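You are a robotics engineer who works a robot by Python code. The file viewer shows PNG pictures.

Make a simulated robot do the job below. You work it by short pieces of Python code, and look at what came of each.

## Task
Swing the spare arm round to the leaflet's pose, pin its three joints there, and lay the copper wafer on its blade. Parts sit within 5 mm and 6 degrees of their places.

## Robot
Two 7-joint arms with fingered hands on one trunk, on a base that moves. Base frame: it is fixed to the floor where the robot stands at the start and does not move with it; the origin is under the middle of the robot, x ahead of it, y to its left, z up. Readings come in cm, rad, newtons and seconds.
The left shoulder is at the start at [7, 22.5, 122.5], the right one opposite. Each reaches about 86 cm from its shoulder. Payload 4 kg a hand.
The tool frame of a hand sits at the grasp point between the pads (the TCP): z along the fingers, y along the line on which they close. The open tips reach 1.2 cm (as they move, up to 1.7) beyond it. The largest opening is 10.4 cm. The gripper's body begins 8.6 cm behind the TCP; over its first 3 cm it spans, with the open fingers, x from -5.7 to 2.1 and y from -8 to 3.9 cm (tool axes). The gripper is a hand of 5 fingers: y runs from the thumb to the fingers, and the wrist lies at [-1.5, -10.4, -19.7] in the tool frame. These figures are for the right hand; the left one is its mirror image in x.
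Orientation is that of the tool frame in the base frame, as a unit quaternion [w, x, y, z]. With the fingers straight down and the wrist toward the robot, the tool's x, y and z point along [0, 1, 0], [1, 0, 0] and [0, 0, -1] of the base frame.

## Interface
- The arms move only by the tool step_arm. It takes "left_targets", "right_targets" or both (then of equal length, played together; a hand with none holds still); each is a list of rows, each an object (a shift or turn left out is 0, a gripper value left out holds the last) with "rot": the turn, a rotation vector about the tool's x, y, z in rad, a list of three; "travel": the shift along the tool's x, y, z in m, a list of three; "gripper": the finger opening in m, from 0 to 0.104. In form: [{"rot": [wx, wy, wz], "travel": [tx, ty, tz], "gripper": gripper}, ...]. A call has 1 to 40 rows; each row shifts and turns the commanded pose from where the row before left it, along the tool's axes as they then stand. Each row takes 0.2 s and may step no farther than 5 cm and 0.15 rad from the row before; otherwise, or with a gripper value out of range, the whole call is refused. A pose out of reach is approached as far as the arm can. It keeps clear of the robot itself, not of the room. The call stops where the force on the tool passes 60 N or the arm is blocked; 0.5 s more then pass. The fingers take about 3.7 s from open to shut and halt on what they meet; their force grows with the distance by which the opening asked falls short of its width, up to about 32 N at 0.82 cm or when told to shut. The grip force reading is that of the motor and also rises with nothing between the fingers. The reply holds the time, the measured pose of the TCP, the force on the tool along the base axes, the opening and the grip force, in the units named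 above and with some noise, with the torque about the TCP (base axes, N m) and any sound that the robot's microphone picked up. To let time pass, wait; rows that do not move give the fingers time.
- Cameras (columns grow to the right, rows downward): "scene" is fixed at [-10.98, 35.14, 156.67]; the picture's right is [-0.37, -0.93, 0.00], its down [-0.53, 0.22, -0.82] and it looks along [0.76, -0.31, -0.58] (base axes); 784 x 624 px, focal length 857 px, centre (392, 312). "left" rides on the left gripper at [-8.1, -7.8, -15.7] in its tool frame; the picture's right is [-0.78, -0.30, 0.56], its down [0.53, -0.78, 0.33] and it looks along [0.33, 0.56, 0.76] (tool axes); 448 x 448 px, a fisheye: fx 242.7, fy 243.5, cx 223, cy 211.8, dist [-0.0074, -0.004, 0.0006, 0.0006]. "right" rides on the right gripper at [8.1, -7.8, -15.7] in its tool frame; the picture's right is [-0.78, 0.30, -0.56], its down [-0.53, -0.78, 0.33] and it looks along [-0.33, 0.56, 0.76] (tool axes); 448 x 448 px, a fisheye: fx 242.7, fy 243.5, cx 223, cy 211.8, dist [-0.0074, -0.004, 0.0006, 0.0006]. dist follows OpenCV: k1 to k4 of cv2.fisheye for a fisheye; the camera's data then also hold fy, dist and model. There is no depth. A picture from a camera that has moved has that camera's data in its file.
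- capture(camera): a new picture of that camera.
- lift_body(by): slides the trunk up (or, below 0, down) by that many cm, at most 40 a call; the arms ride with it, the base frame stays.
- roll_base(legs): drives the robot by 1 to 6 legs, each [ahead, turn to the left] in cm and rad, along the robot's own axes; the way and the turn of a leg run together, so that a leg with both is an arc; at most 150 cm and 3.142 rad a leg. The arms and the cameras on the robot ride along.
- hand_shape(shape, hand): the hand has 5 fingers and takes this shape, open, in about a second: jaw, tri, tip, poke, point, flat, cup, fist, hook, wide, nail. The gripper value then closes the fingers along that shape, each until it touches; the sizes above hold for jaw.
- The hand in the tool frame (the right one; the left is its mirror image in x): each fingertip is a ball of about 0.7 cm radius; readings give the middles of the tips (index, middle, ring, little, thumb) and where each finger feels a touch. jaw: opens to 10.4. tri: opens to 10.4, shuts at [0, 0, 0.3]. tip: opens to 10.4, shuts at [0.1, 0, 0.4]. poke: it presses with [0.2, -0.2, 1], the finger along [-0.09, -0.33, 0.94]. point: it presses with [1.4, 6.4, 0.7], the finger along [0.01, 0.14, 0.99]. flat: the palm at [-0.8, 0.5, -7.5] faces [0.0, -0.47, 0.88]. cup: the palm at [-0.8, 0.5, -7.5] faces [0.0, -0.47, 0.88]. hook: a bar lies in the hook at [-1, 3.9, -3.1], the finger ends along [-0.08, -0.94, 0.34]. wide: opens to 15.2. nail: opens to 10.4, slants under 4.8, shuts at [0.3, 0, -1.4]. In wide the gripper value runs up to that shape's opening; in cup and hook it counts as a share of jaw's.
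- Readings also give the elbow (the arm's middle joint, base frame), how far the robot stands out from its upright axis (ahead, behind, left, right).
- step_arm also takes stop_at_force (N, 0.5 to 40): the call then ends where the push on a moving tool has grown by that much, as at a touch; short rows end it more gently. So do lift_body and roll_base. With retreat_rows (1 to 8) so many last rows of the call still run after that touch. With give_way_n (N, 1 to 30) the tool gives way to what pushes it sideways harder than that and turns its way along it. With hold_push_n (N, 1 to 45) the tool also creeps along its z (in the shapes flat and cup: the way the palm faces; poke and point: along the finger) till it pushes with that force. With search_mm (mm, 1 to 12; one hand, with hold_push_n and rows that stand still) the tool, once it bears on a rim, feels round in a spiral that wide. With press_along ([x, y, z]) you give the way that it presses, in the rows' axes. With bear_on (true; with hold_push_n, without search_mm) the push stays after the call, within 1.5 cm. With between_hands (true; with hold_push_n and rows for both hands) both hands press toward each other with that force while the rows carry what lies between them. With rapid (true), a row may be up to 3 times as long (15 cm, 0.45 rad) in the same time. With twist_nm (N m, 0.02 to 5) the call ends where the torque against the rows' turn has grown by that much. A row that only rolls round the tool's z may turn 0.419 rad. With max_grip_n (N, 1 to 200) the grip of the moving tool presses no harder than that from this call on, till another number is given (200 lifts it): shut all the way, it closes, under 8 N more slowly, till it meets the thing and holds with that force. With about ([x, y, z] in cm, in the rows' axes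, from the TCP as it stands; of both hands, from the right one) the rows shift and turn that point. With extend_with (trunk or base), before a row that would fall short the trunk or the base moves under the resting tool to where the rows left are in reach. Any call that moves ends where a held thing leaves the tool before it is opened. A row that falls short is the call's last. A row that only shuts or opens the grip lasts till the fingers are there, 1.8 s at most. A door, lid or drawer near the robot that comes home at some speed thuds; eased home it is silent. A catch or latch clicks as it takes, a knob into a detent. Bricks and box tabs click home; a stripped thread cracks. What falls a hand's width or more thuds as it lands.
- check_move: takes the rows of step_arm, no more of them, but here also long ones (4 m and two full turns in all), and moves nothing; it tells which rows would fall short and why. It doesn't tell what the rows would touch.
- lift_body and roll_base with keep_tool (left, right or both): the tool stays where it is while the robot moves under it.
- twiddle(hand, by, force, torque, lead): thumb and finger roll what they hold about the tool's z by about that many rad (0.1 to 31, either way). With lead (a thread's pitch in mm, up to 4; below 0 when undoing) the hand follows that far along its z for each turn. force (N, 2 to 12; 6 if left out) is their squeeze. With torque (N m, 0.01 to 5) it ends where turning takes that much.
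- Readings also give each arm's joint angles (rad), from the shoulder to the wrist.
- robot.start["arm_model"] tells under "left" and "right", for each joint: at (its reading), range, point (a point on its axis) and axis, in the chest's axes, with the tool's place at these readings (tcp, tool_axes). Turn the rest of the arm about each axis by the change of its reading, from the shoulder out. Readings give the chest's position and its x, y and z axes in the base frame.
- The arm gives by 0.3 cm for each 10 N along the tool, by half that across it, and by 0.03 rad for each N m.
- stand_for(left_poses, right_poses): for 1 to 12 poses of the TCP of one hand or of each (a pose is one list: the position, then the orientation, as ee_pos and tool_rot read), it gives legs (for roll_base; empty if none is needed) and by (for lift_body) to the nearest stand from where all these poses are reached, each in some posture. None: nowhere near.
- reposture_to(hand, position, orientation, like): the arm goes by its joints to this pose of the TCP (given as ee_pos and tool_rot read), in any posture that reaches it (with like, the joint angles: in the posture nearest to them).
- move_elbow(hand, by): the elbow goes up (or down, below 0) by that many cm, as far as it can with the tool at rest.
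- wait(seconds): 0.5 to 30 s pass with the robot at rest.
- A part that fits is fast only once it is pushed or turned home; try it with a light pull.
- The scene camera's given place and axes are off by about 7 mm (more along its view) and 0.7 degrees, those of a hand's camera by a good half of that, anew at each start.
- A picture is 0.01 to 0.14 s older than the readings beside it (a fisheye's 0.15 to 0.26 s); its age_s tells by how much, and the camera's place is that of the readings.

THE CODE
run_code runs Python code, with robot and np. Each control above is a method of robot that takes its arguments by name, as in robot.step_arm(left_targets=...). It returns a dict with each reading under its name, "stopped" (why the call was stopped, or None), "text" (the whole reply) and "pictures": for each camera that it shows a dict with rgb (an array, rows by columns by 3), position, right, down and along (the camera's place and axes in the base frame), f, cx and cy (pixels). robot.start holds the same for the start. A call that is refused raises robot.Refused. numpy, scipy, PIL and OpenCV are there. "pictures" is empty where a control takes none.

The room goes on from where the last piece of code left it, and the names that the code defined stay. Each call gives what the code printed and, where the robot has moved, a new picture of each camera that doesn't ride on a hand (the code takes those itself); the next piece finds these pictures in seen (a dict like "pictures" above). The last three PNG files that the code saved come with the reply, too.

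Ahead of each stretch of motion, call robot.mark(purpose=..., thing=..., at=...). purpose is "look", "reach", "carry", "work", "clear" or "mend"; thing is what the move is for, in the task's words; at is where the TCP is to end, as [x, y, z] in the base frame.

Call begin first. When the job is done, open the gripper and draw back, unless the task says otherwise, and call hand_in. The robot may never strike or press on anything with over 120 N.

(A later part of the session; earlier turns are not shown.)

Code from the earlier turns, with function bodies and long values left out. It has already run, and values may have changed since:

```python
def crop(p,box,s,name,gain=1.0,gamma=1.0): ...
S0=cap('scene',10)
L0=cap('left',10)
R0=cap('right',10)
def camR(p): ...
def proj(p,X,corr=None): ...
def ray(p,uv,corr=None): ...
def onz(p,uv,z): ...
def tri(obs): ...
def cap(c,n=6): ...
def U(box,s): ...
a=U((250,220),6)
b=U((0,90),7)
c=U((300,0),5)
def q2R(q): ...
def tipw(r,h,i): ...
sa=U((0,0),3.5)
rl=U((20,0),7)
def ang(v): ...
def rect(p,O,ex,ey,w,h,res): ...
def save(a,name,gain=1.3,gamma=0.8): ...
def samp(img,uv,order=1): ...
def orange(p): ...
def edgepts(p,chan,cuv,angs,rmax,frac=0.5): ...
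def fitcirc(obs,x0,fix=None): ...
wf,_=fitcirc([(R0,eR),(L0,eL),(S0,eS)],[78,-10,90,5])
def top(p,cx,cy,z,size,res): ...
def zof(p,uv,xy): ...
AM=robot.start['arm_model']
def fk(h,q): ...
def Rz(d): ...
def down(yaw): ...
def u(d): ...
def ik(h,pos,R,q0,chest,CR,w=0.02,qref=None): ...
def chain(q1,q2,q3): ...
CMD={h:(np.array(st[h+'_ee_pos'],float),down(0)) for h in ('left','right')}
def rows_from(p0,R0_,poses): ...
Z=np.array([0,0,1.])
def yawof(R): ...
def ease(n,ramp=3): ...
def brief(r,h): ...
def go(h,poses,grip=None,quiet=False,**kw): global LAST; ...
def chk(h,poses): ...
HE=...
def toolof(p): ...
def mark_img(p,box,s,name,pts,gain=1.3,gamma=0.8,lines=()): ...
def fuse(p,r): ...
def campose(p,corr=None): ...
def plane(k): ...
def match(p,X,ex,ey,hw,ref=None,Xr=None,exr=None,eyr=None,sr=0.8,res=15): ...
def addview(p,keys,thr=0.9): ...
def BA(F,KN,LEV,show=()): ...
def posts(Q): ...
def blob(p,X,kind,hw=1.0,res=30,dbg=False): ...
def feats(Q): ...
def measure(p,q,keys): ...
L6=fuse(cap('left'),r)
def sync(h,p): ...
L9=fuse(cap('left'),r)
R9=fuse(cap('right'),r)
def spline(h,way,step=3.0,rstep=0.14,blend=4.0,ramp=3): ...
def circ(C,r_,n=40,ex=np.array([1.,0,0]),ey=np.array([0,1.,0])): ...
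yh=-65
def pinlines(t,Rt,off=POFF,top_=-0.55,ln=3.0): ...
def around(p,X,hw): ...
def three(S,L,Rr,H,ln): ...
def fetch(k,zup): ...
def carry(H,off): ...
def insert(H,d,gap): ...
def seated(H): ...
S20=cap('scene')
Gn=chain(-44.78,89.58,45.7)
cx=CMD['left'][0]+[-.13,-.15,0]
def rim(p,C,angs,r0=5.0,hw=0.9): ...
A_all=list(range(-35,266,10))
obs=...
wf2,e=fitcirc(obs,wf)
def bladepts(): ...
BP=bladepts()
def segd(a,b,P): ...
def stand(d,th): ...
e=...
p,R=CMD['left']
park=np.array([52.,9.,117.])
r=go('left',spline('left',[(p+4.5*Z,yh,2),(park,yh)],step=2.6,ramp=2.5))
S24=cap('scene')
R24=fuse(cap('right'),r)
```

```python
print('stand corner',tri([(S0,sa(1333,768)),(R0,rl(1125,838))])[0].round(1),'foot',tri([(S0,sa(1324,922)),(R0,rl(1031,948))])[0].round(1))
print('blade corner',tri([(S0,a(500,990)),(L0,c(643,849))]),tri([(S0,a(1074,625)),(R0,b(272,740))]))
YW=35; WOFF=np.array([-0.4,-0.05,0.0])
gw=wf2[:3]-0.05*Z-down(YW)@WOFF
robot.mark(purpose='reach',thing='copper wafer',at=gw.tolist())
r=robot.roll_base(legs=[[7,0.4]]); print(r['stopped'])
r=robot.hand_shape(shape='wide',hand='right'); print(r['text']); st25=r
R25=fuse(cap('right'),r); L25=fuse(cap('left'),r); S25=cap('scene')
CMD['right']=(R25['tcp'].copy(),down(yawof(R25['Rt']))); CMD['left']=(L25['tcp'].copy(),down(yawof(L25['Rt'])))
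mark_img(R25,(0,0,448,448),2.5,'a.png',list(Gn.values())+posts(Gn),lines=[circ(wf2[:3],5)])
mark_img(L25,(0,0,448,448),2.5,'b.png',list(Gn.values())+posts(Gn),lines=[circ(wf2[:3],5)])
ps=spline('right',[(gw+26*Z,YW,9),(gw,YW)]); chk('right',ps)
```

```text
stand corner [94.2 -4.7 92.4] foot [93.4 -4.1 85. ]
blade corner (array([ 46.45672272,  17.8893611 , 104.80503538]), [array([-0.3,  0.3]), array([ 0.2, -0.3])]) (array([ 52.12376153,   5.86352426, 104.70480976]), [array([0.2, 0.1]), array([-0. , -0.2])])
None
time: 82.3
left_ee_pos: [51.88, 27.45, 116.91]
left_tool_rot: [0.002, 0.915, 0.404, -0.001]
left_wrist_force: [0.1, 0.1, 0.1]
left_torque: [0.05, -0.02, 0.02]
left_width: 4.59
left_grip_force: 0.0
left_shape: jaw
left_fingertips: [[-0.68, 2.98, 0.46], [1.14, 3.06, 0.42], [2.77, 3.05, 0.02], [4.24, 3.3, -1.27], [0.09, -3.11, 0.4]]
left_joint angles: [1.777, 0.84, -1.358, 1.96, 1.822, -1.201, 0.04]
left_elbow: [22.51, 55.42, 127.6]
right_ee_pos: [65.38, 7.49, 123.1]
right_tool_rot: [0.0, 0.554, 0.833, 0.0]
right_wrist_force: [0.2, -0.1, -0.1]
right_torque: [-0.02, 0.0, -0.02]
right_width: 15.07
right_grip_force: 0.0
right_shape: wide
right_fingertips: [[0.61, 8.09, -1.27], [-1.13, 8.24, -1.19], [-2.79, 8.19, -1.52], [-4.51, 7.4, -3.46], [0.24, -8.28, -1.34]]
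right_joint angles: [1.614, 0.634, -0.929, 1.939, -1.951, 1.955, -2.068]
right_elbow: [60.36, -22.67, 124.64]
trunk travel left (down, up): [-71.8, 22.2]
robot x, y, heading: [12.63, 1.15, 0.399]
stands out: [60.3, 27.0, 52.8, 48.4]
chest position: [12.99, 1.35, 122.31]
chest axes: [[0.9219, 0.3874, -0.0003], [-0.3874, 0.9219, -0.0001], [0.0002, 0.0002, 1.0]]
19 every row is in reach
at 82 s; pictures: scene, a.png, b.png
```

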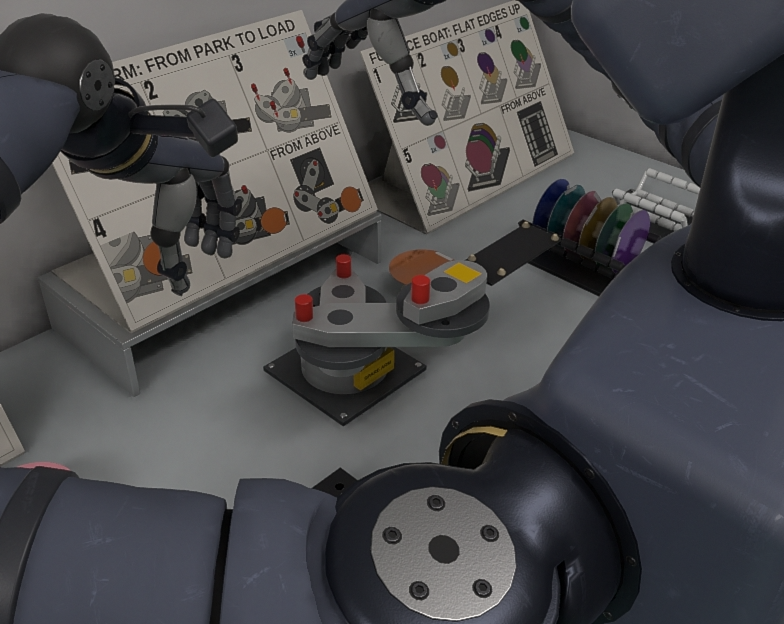

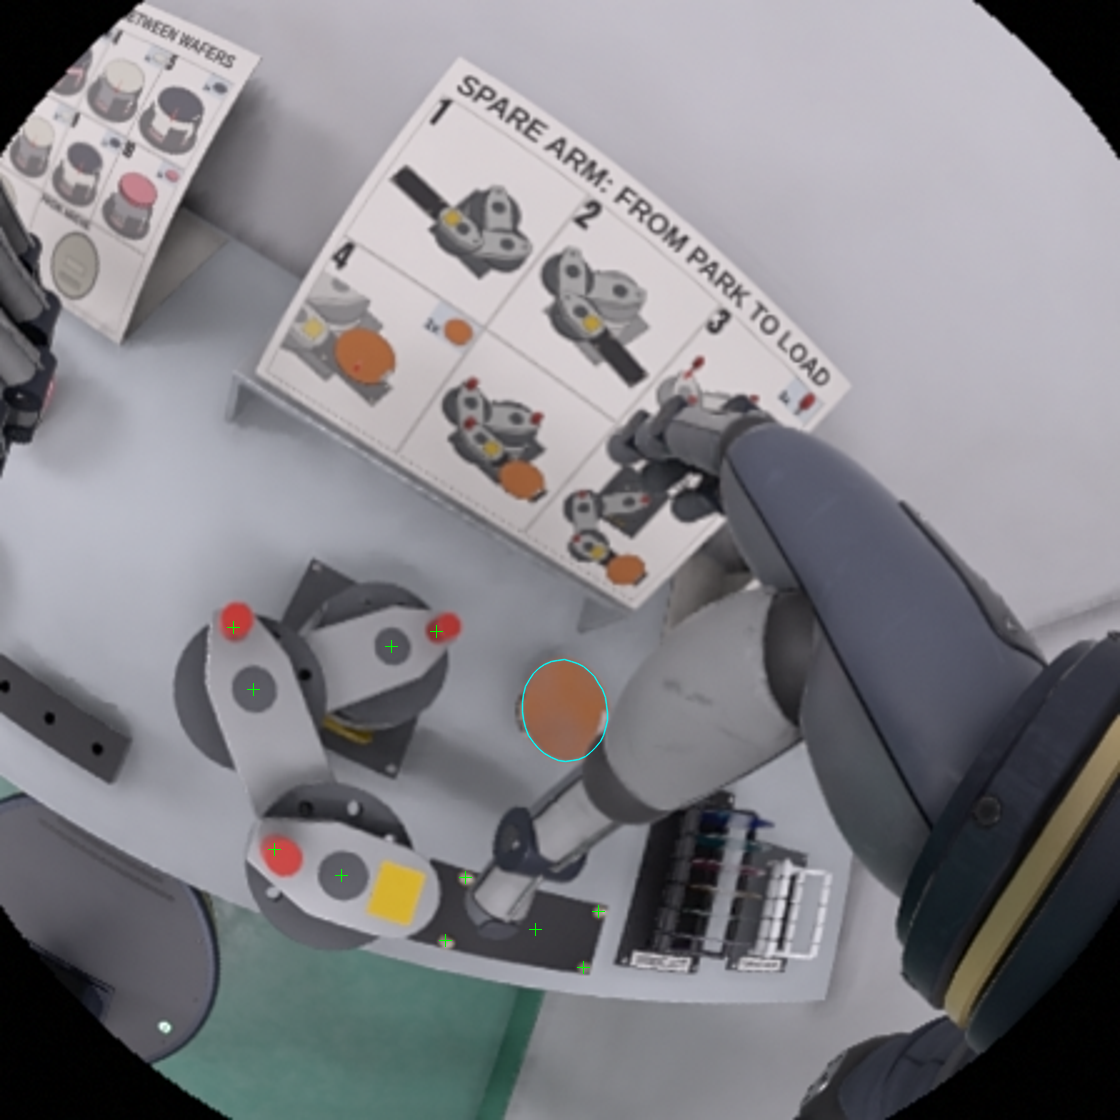

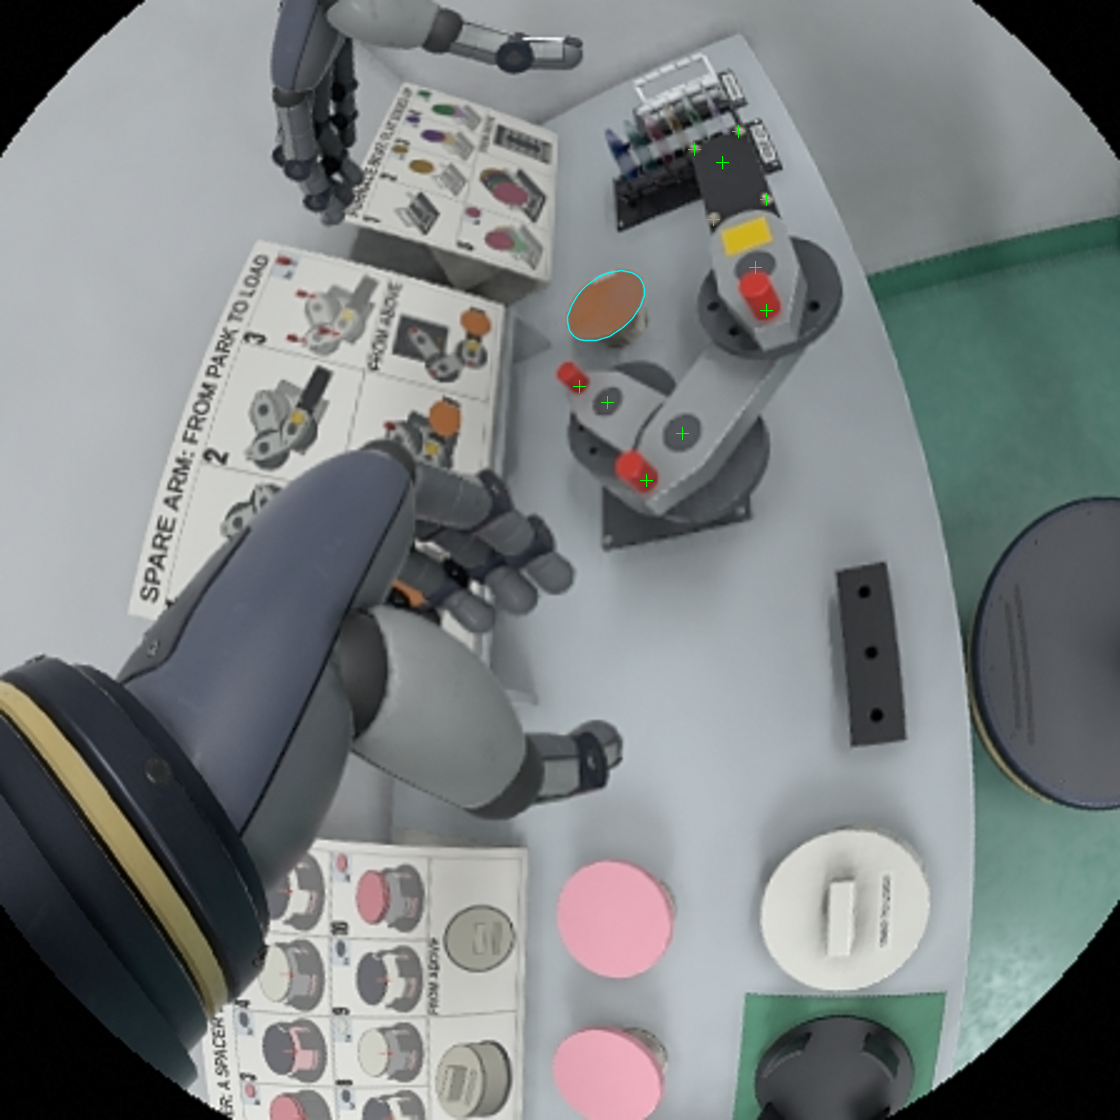

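```python
ps=spline('right',[(gw+24*Z,YW,9),(gw+5*Z,YW)],step=3.2); ps+=[ps[-1]]*2
chk('right',ps)
r=go('right',ps,grip=11.6); st26=r
R26=fuse(cap('right'),r); L26=fuse(cap('left'),r); S26=cap('scene')
def clearance(r):
    CR=np.array(r['chest axes']).T; t,_,pts=fk('right',r['right_joint angles']); pts=pts@CR.T+r['chest position']
    print('elbow',pts[3].round(1),'wrist',pts[5].round(1),'forearm axis to blade',segd(pts[3],pts[5],BP).round(1),'5cm lower',segd(pts[3]-2.5*Z,pts[5]-5*Z,BP).round(1))
clearance(r); print('wafer in tool',(R26['Rt'].T@(wf2[:3]-R26['tcp'])).round(2))
tips=[tipw(r,'right',i) for i in range(5)]
mark_img(R26,(50,50,400,400),3.5,'a.png',tips,lines=[circ(wf2[:3],5)])
mark_img(L26,(170,0,350,180),7,'b.png',tips,lines=[circ(wf2[:3],5)])
mark_img(S26,(330,80,600,320),5,'c.png',tips,lines=[circ(wf2[:3],5)])
```

```text
18 every row is in reach
t 86.0 stopped None | pos [82.87, -6.66, 94.61] yaw 34.97 z [-0.002  0.001] | cmd [82.92 -6.86 94.69] 35.0
right_wrist_force: [1.0, -0.3, 0.2]
right_mean force: [0.09, -0.1, 0.08]
right_torque: [-0.05, -0.02, -0.03]
right_width: 11.58
right_grip_force: 0.1
right_shape: wide
right_fingertips: [[0.63, 6.51, -0.03], [-1.11, 6.53, 0.05], [-2.73, 6.63, -0.3], [-4.23, 6.2, -2.31], [0.04, -6.52, -0.12]]
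right_joint angles: [1.068, 1.056, -1.115, 1.576, -1.993, 0.96, -2.833]
right_elbow: [53.28, -36.15, 114.66]
right joints allow a turn about the tool's z of: [2.793, 0.0]
elbow [ 53.7 -36.1 114.6] wrist [ 75.4 -13.9 114.4] forearm axis to blade 11.9 5cm lower 8.6
wafer in tool [-0.53 -0.11  4.88]
at 86 s; pictures: scene, a.png, b.png, c.png
```

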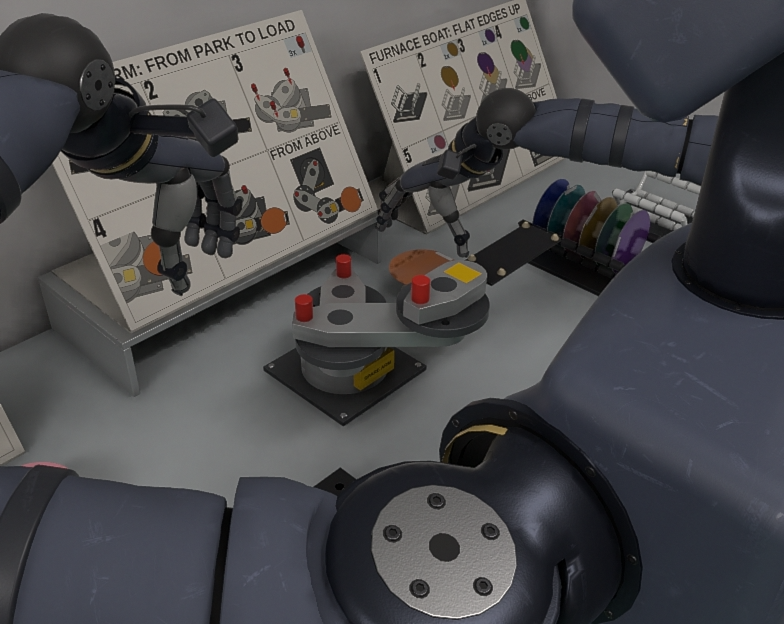

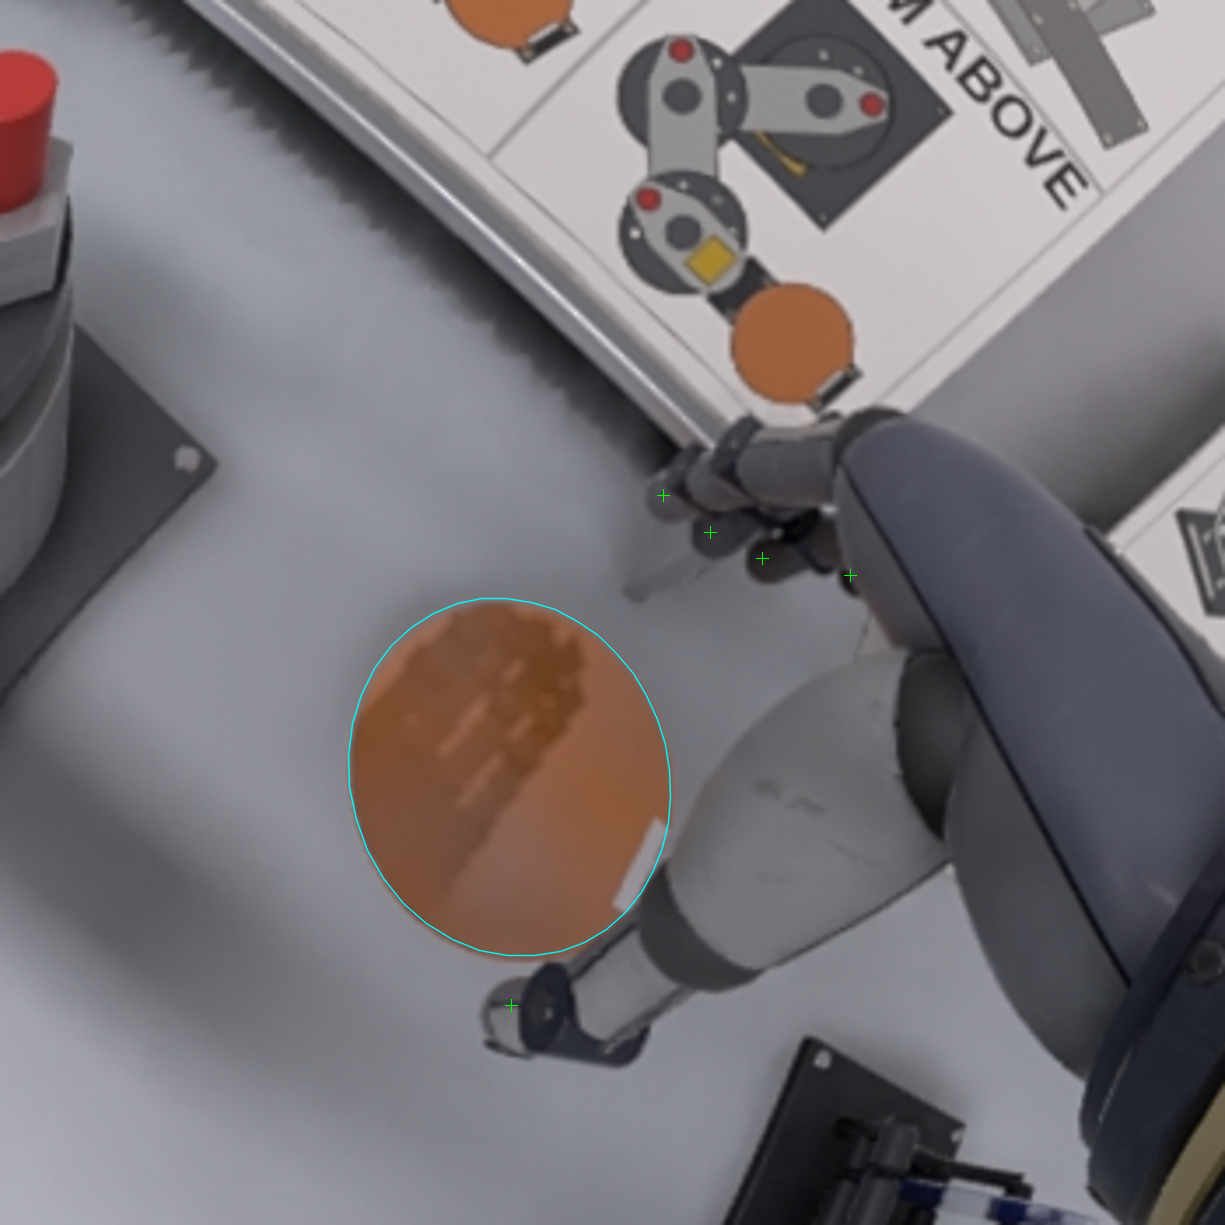

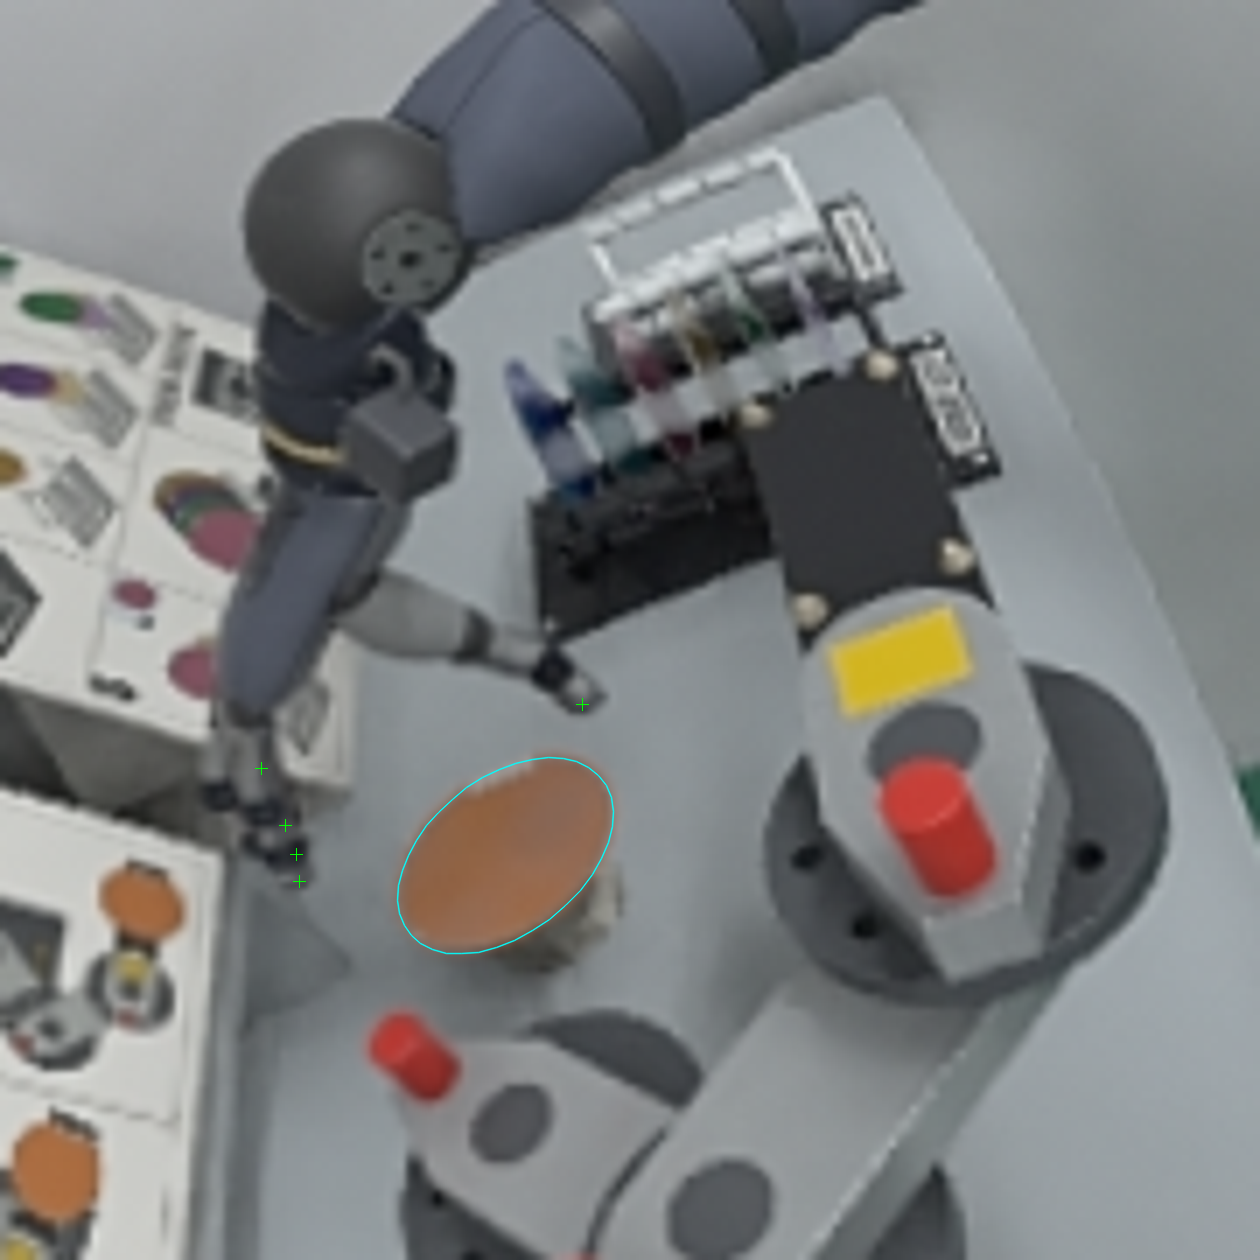

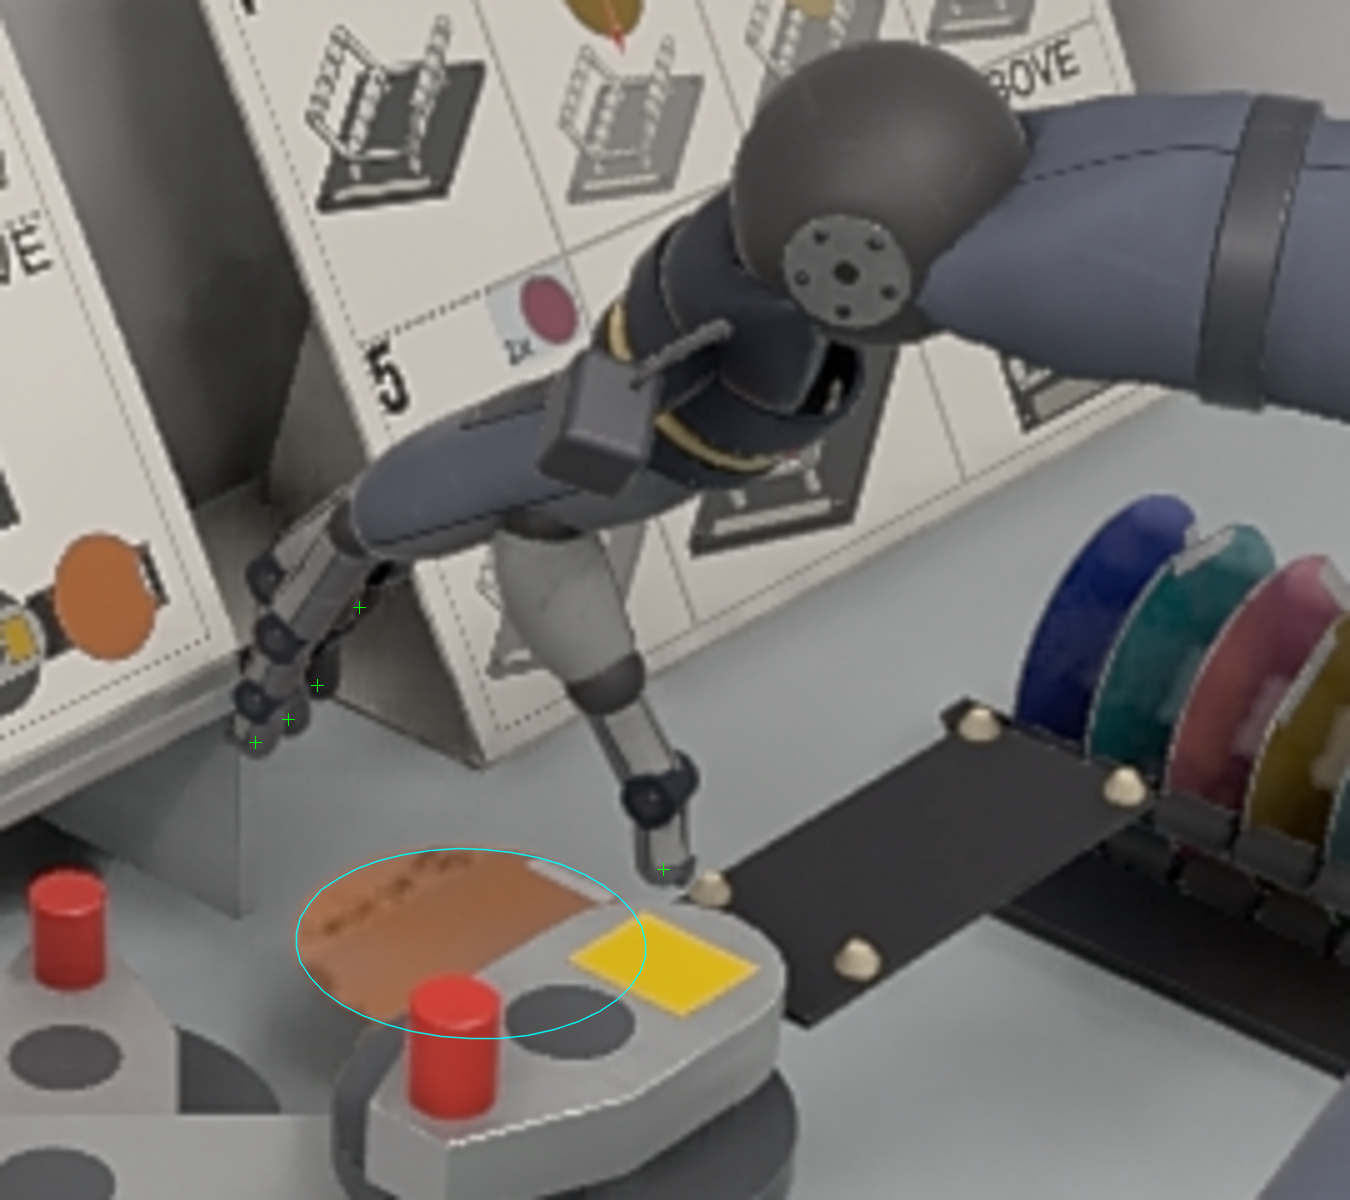

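```python
p,R=CMD['right']
ps=spline('right',[(p+R@np.array([-.08,-.04,5.15]),YW)],step=1.2,ramp=2); ps+=[ps[-1]]
chk('right',ps)
r=go('right',ps,stop_at_force=4); st27=r
R27=fuse(cap('right'),r); L27=fuse(cap('left'),r); S27=cap('scene')
clearance(r); print('wafer in tool',(R27['Rt'].T@(wf2[:3]-R27['tcp'])).round(2))
tips=[tipw(r,'right',i) for i in range(5)]
mark_img(R27,(130,160,330,370),5,'a.png',tips,lines=[circ(wf2[:3],5)])
mark_img(L27,(200,80,290,160),12,'b.png',tips,lines=[circ(wf2[:3],5)])
mark_img(S27,(360,200,480,300),10,'c.png',tips,lines=[circ(wf2[:3],5)])
```

```text
7 every row is in reach
t 88.7 stopped None | pos [82.85, -6.91, 89.56] yaw 34.97 z [-0.003 -0.001] | cmd [82.94 -6.95 89.54] 35.0
right_wrist_force: [-0.2, 0.0, 0.0]
right_torque: [0.04, 0.0, -0.01]
right_width: 11.58
right_grip_force: 0.0
right_shape: wide
right_fingertips: [[0.63, 6.51, -0.03], [-1.11, 6.53, 0.05], [-2.73, 6.63, -0.3], [-4.23, 6.2, -2.31], [0.04, -6.52, -0.12]]
right_joint angles: [0.984, 1.033, -1.143, 1.525, -2.04, 0.846, -2.833]
right_elbow: [53.08, -35.68, 113.03]
right joints allow a turn about the tool's z of: [2.793, 0.0]
elbow [ 53.4 -35.8 112.8] wrist [ 75.3 -14.1 109.2] forearm axis to blade 8.6 5cm lower 7.2
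wafer in tool [-0.34 -0.04 -0.16]
at 89 s; pictures: scene, a.png, b.png, c.png
```

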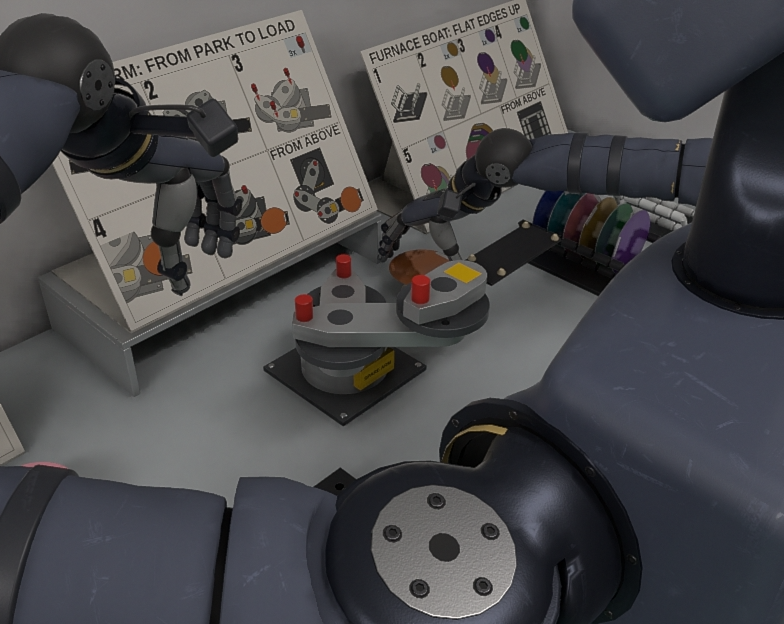

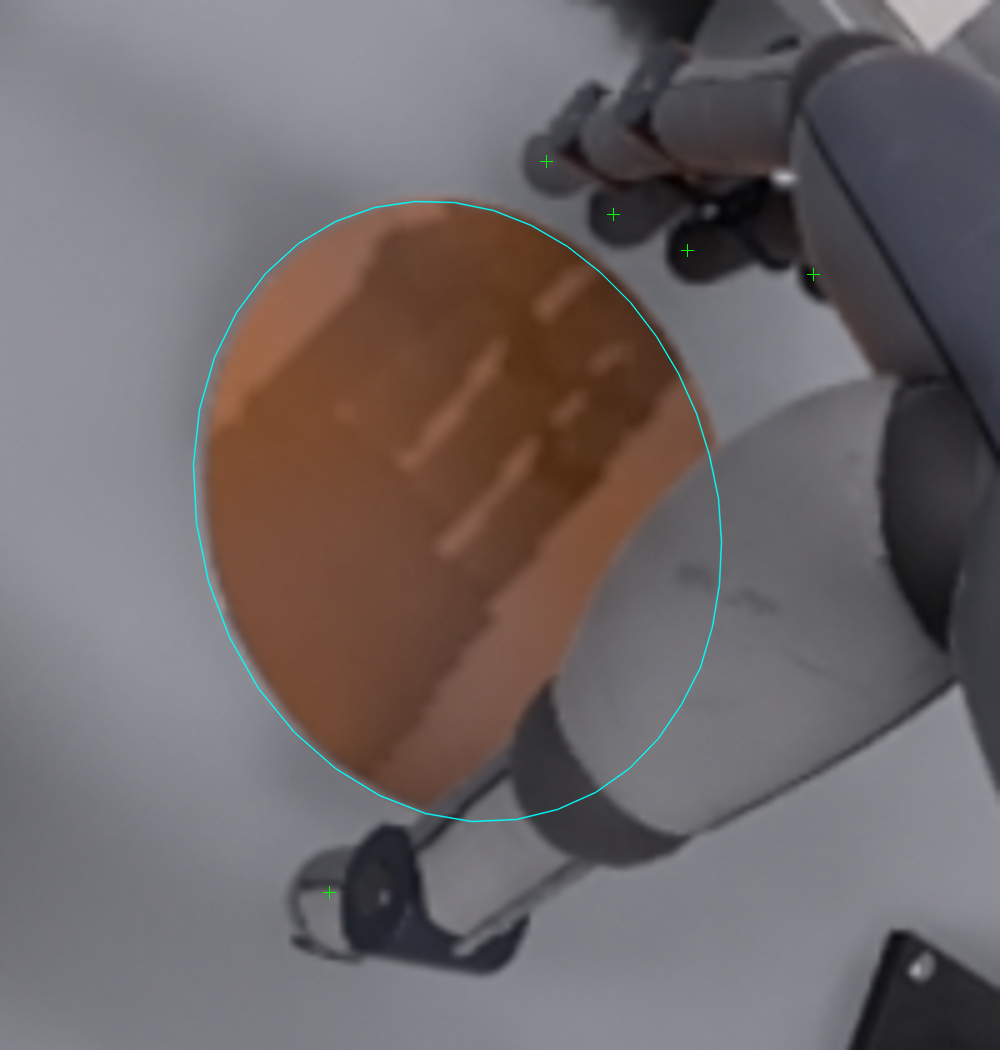

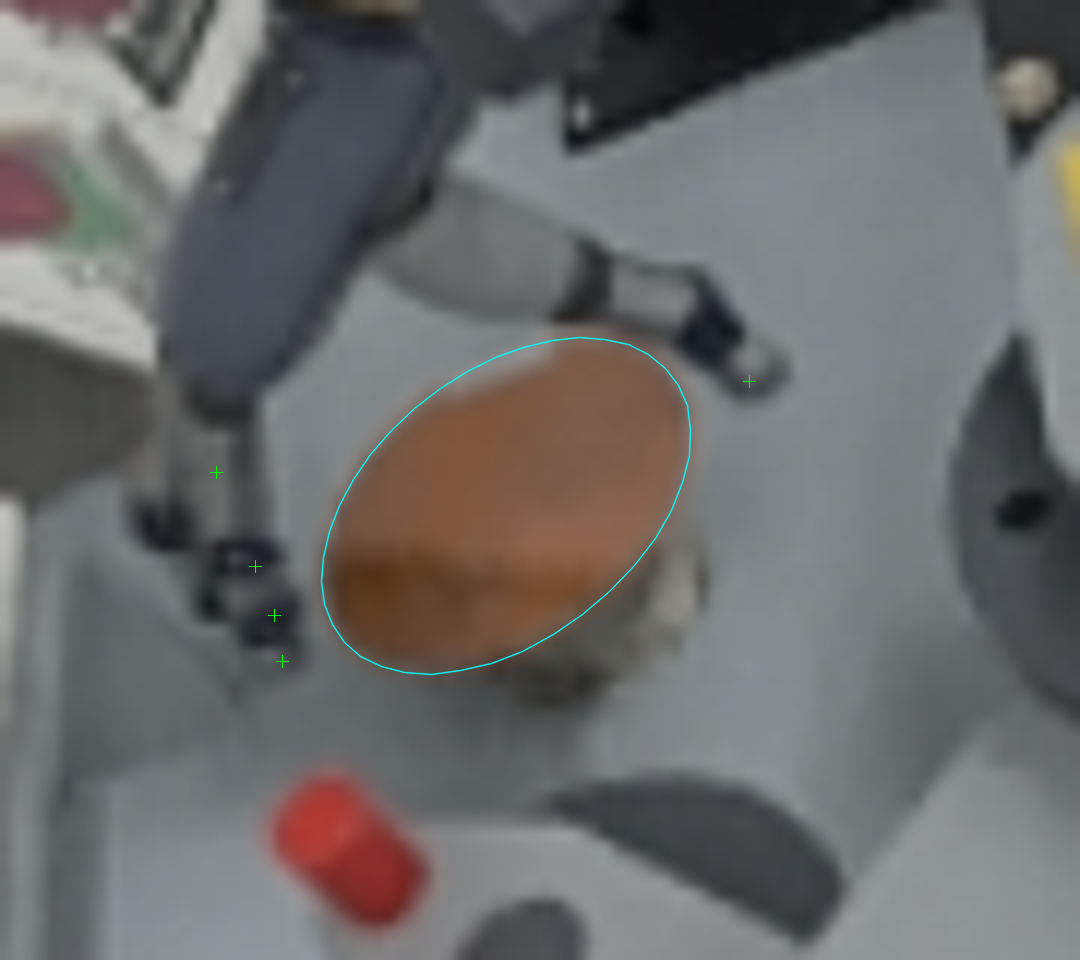

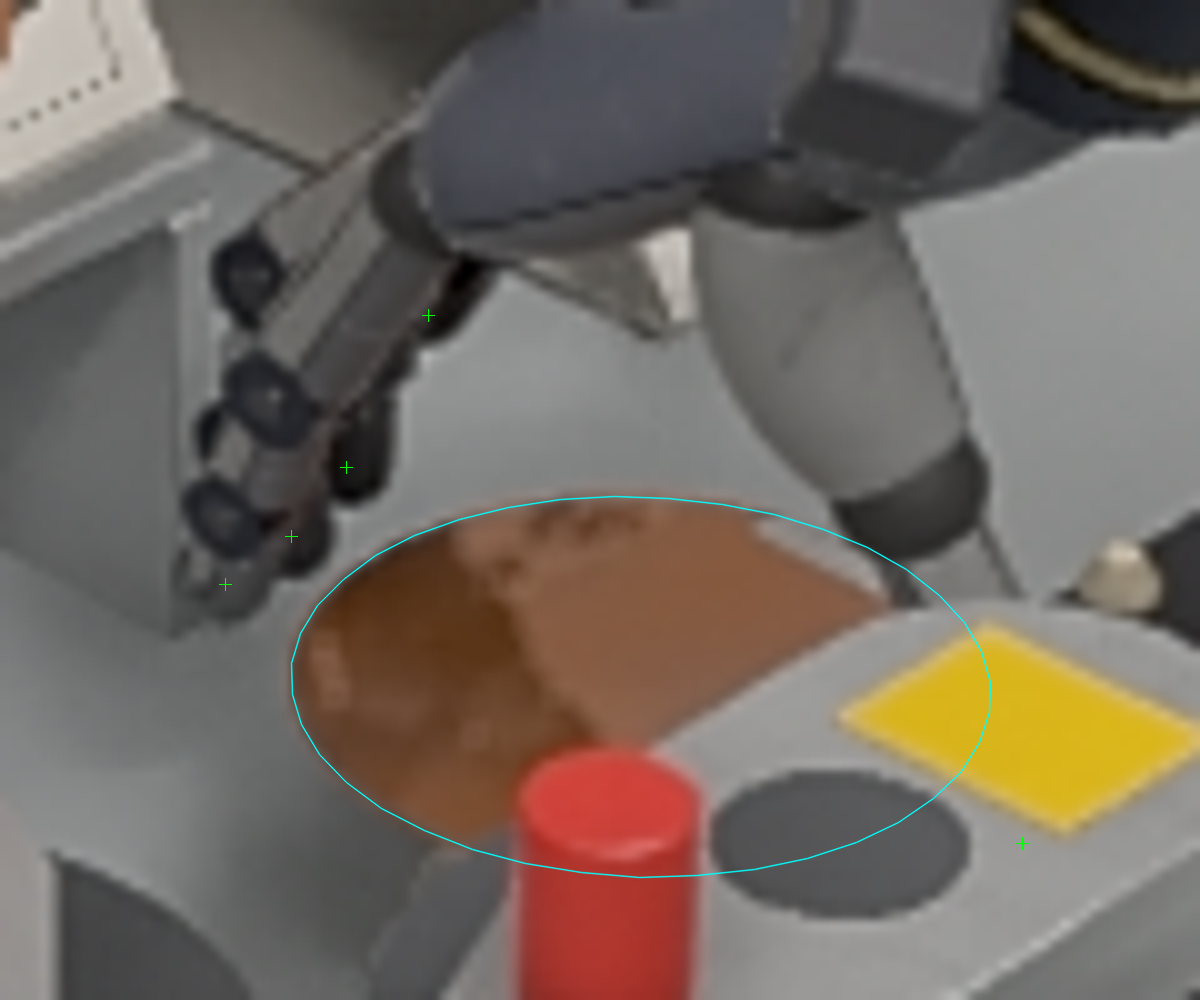

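```python
p,R=CMD['right']
r=go('right',[[p,R,8.6]]*3,max_grip_n=7); st28=r
R28=fuse(cap('right'),r); L28=fuse(cap('left'),r); S28=cap('scene')
tips=[tipw(r,'right',i) for i in range(5)]
mark_img(R28,(130,160,330,370),5,'a.png',tips,lines=[circ(wf2[:3],5)])
mark_img(L28,(200,80,290,160),12,'b.png',tips,lines=[circ(wf2[:3],5)])
mark_img(S28,(360,200,480,300),10,'c.png',tips,lines=[circ(wf2[:3],5)])
```

```text
t 89.9 stopped None | pos [82.83, -7.08, 89.61] yaw 34.82 z [-0.001 -0.002] | cmd [82.94 -6.95 89.54] 35.0
right_wrist_force: [-0.6, 0.5, 1.0]
right_mean force: [-0.12, 0.08, 0.5]
right_torque: [0.01, 0.03, -0.01]
right_width: 9.41
right_grip_force: 6.8
right_shape: wide
right_fingertips: [[0.63, 5.45, 0.39], [-1.09, 5.49, 0.44], [-2.78, 5.19, -0.01], [-4.37, 5.13, -1.6], [-0.05, -5.53, 0.31]]
right_touch: [[0.63, 4.91, -0.08], [-1.06, 5.06, -0.04], [-2.58, 4.63, 0.0], -, [0.07, -4.86, -0.04]]
right_joint angles: [0.986, 1.035, -1.143, 1.525, -2.039, 0.848, -2.833]
right_elbow: [53.1, -35.88, 112.88]
right joints allow a turn about the tool's z of: [2.793, 0.0]
at 90 s; pictures: scene, a.png, b.png, c.png
```

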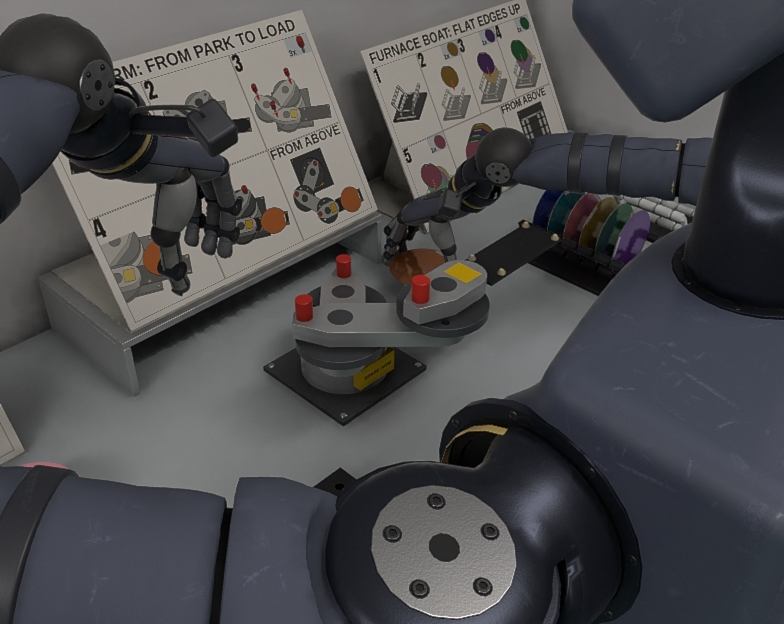

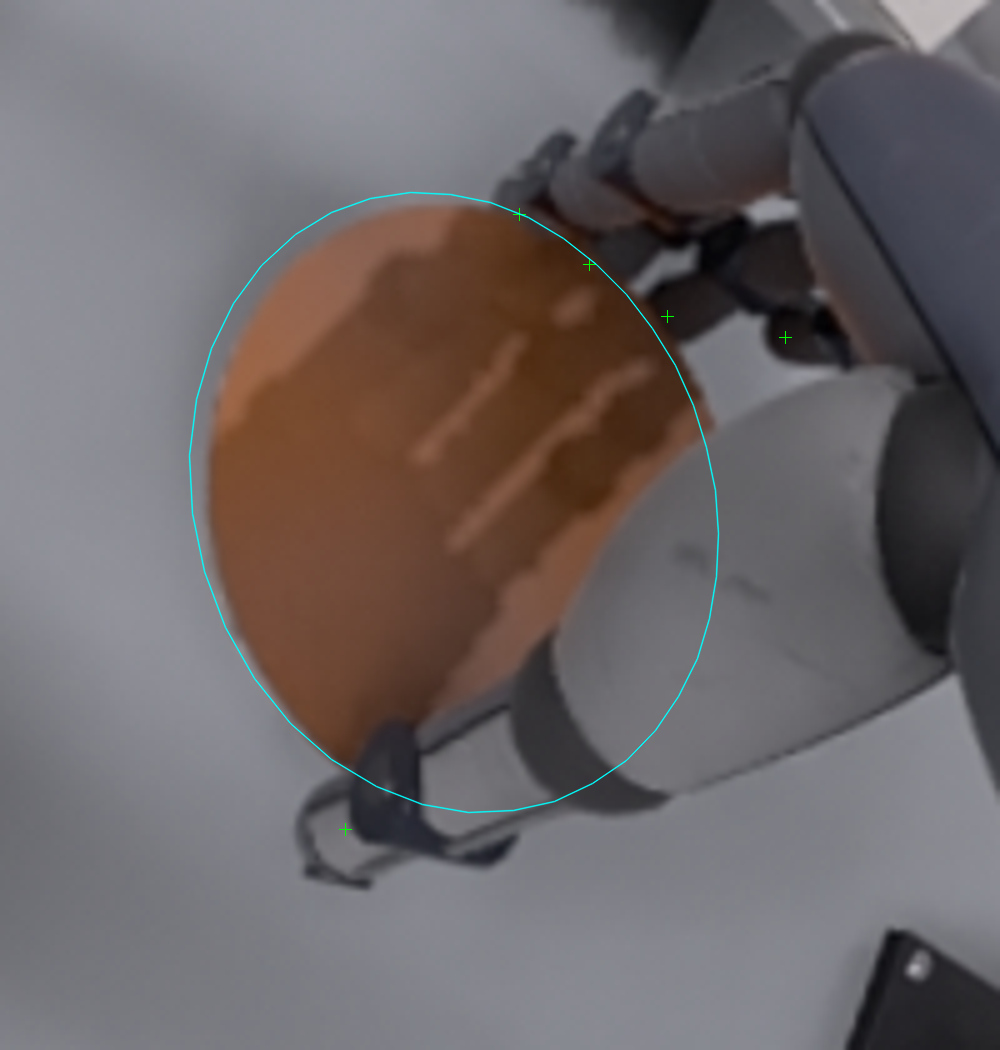

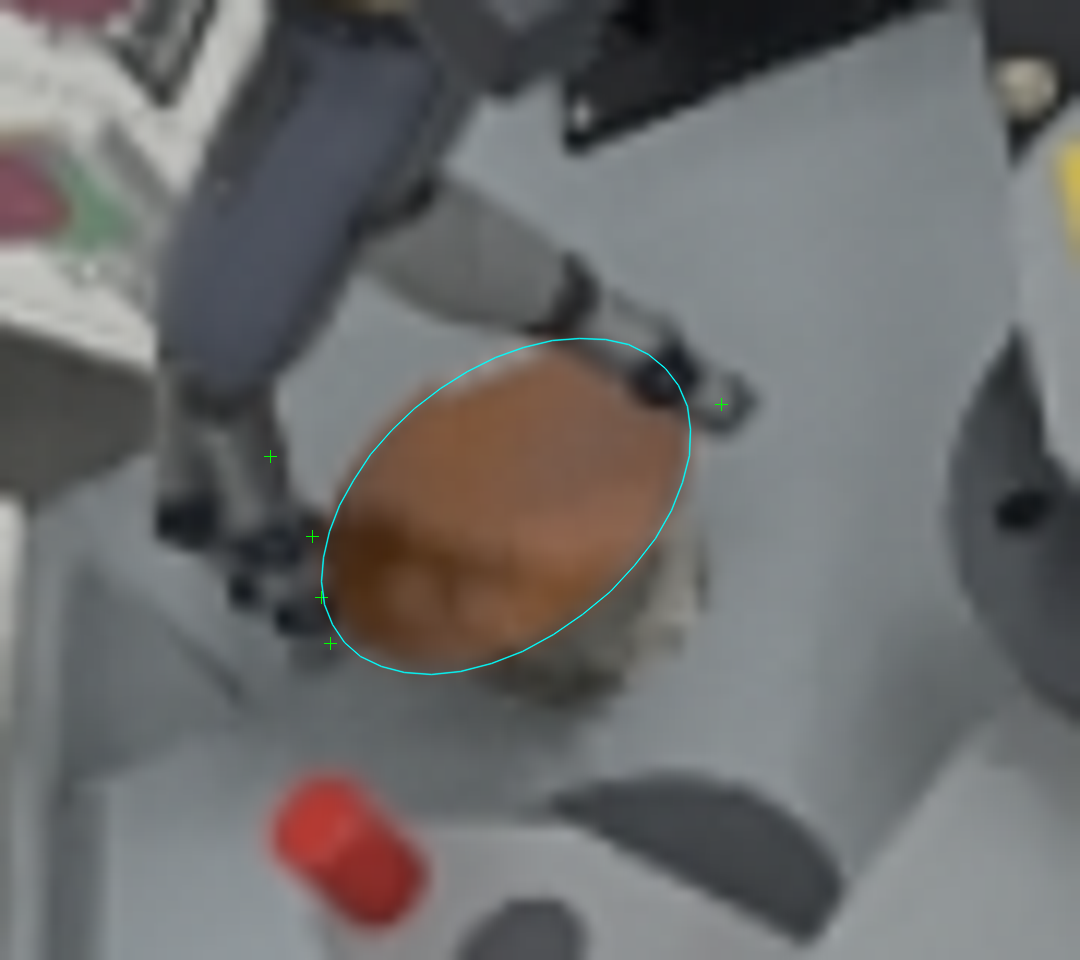

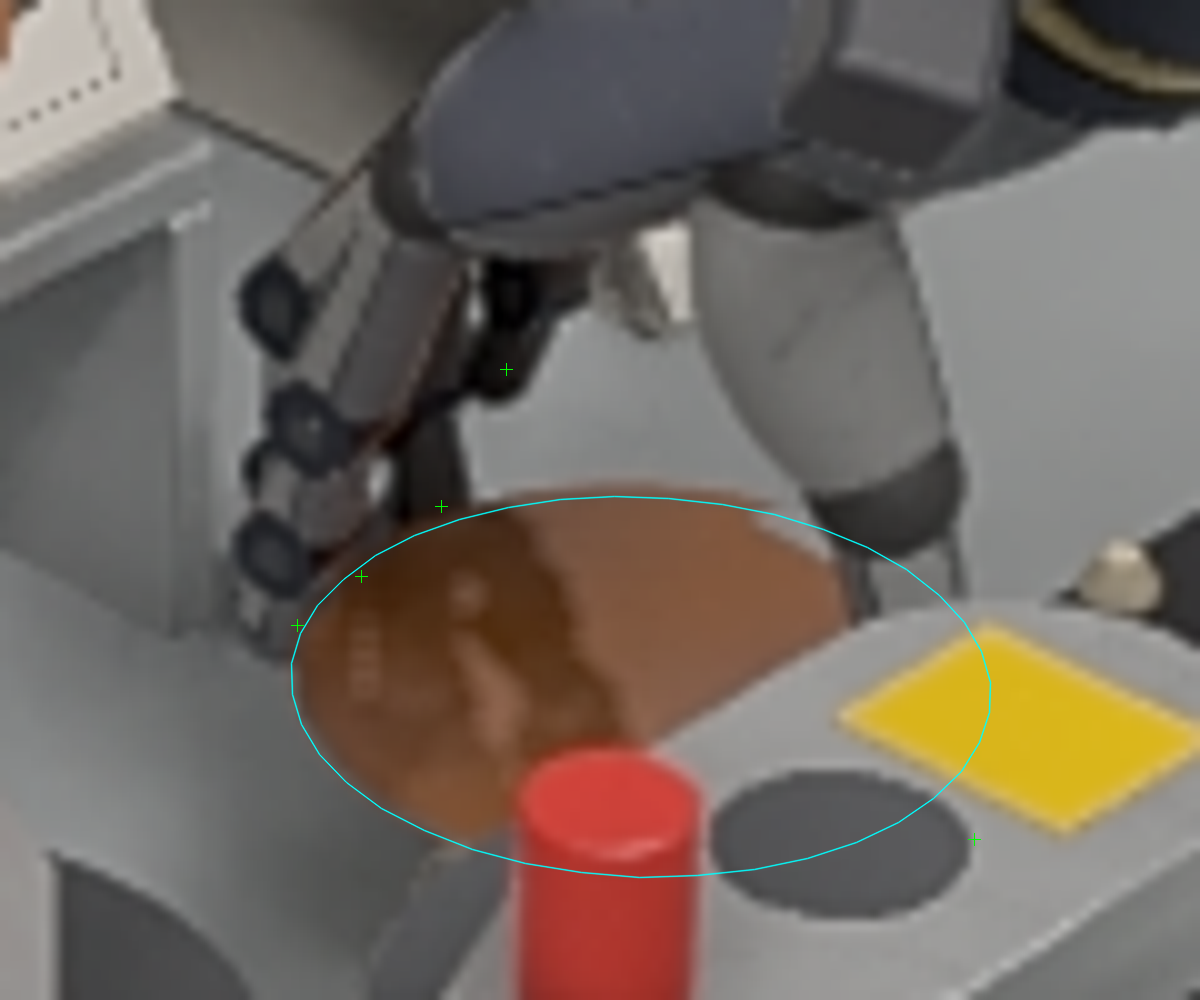

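```python
Wc=np.array([61.90,-8.92,104.85]); WOFF=np.array([-0.5,0.05,0])
tw=Wc-down(YW)@WOFF+[0.05,0,0]
p,R=CMD['right']
robot.mark(purpose='carry',thing='copper wafer',at=tw.tolist())
lift=[[p+z*Z,R,None] for z in (0.3,0.9,1.8,3.0)]
save_=CMD['right']; CMD['right']=(lift[-1][0],R)
ps=spline('right',[(np.r_[p[:2],109.5],YW,6),(np.r_[tw[:2],109.5],YW,2),(tw+1.8*Z,YW)],step=2.2,ramp=3)
CMD['right']=save_; ps=lift+ps[1:]+[ps[-1]]*2
chk('right',ps)
r=go('right',ps); st29=r
R29=fuse(cap('right'),r); L29=fuse(cap('left'),r); S29=cap('scene')
Cw=R29['tcp']+R29['Rt']@(WOFF+[0,0,-.1]); print(Cw.round(2))
Gn=chain(-44.85,89.75,45.5)
mark_img(R29,(90,140,350,400),4.5,'a.png',posts(Gn),lines=[circ(Cw,5)])
mark_img(L29,(245,20,335,110),11,'b.png',posts(Gn),lines=[circ(Cw,5)])
mark_img(S29,(440,170,590,300),8,'c.png',posts(Gn),lines=[circ(Cw,5)])
```

```text
25 every row is in reach
t 91.1 stopped stopped in row 5 (right hand): the held thing left the tool; the commanded pose is now the measured one | pos [82.85, -7.07, 93.51] yaw 34.82 z [0. 0.] | cmd [82.85 -7.07 93.51] 34.82
right_wrist_force: [-0.5, -0.7, 0.4]
right_torque: [0.02, 0.01, 0.01]
right_width: 9.13
right_grip_force: 6.9
right_shape: wide
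right_fingertips: [[0.56, 4.86, 0.47], [-1.1, 4.94, 0.33], [-2.81, 4.97, -0.01], [-4.37, 5.13, -1.6], [-0.04, -4.67, 0.4]]
right_joint angles: [1.044, 1.061, -1.119, 1.571, -2.002, 0.932, -2.834]
right_elbow: [53.47, -36.2, 114.21]
right joints allow a turn about the tool's z of: [2.793, 0.0]
stopped in row 5 (right hand): the held thing left the tool; the commanded pose is now the measured one
[83.23 -7.44 93.62]
at 91 s; pictures: scene, a.png, b.png, c.png
```

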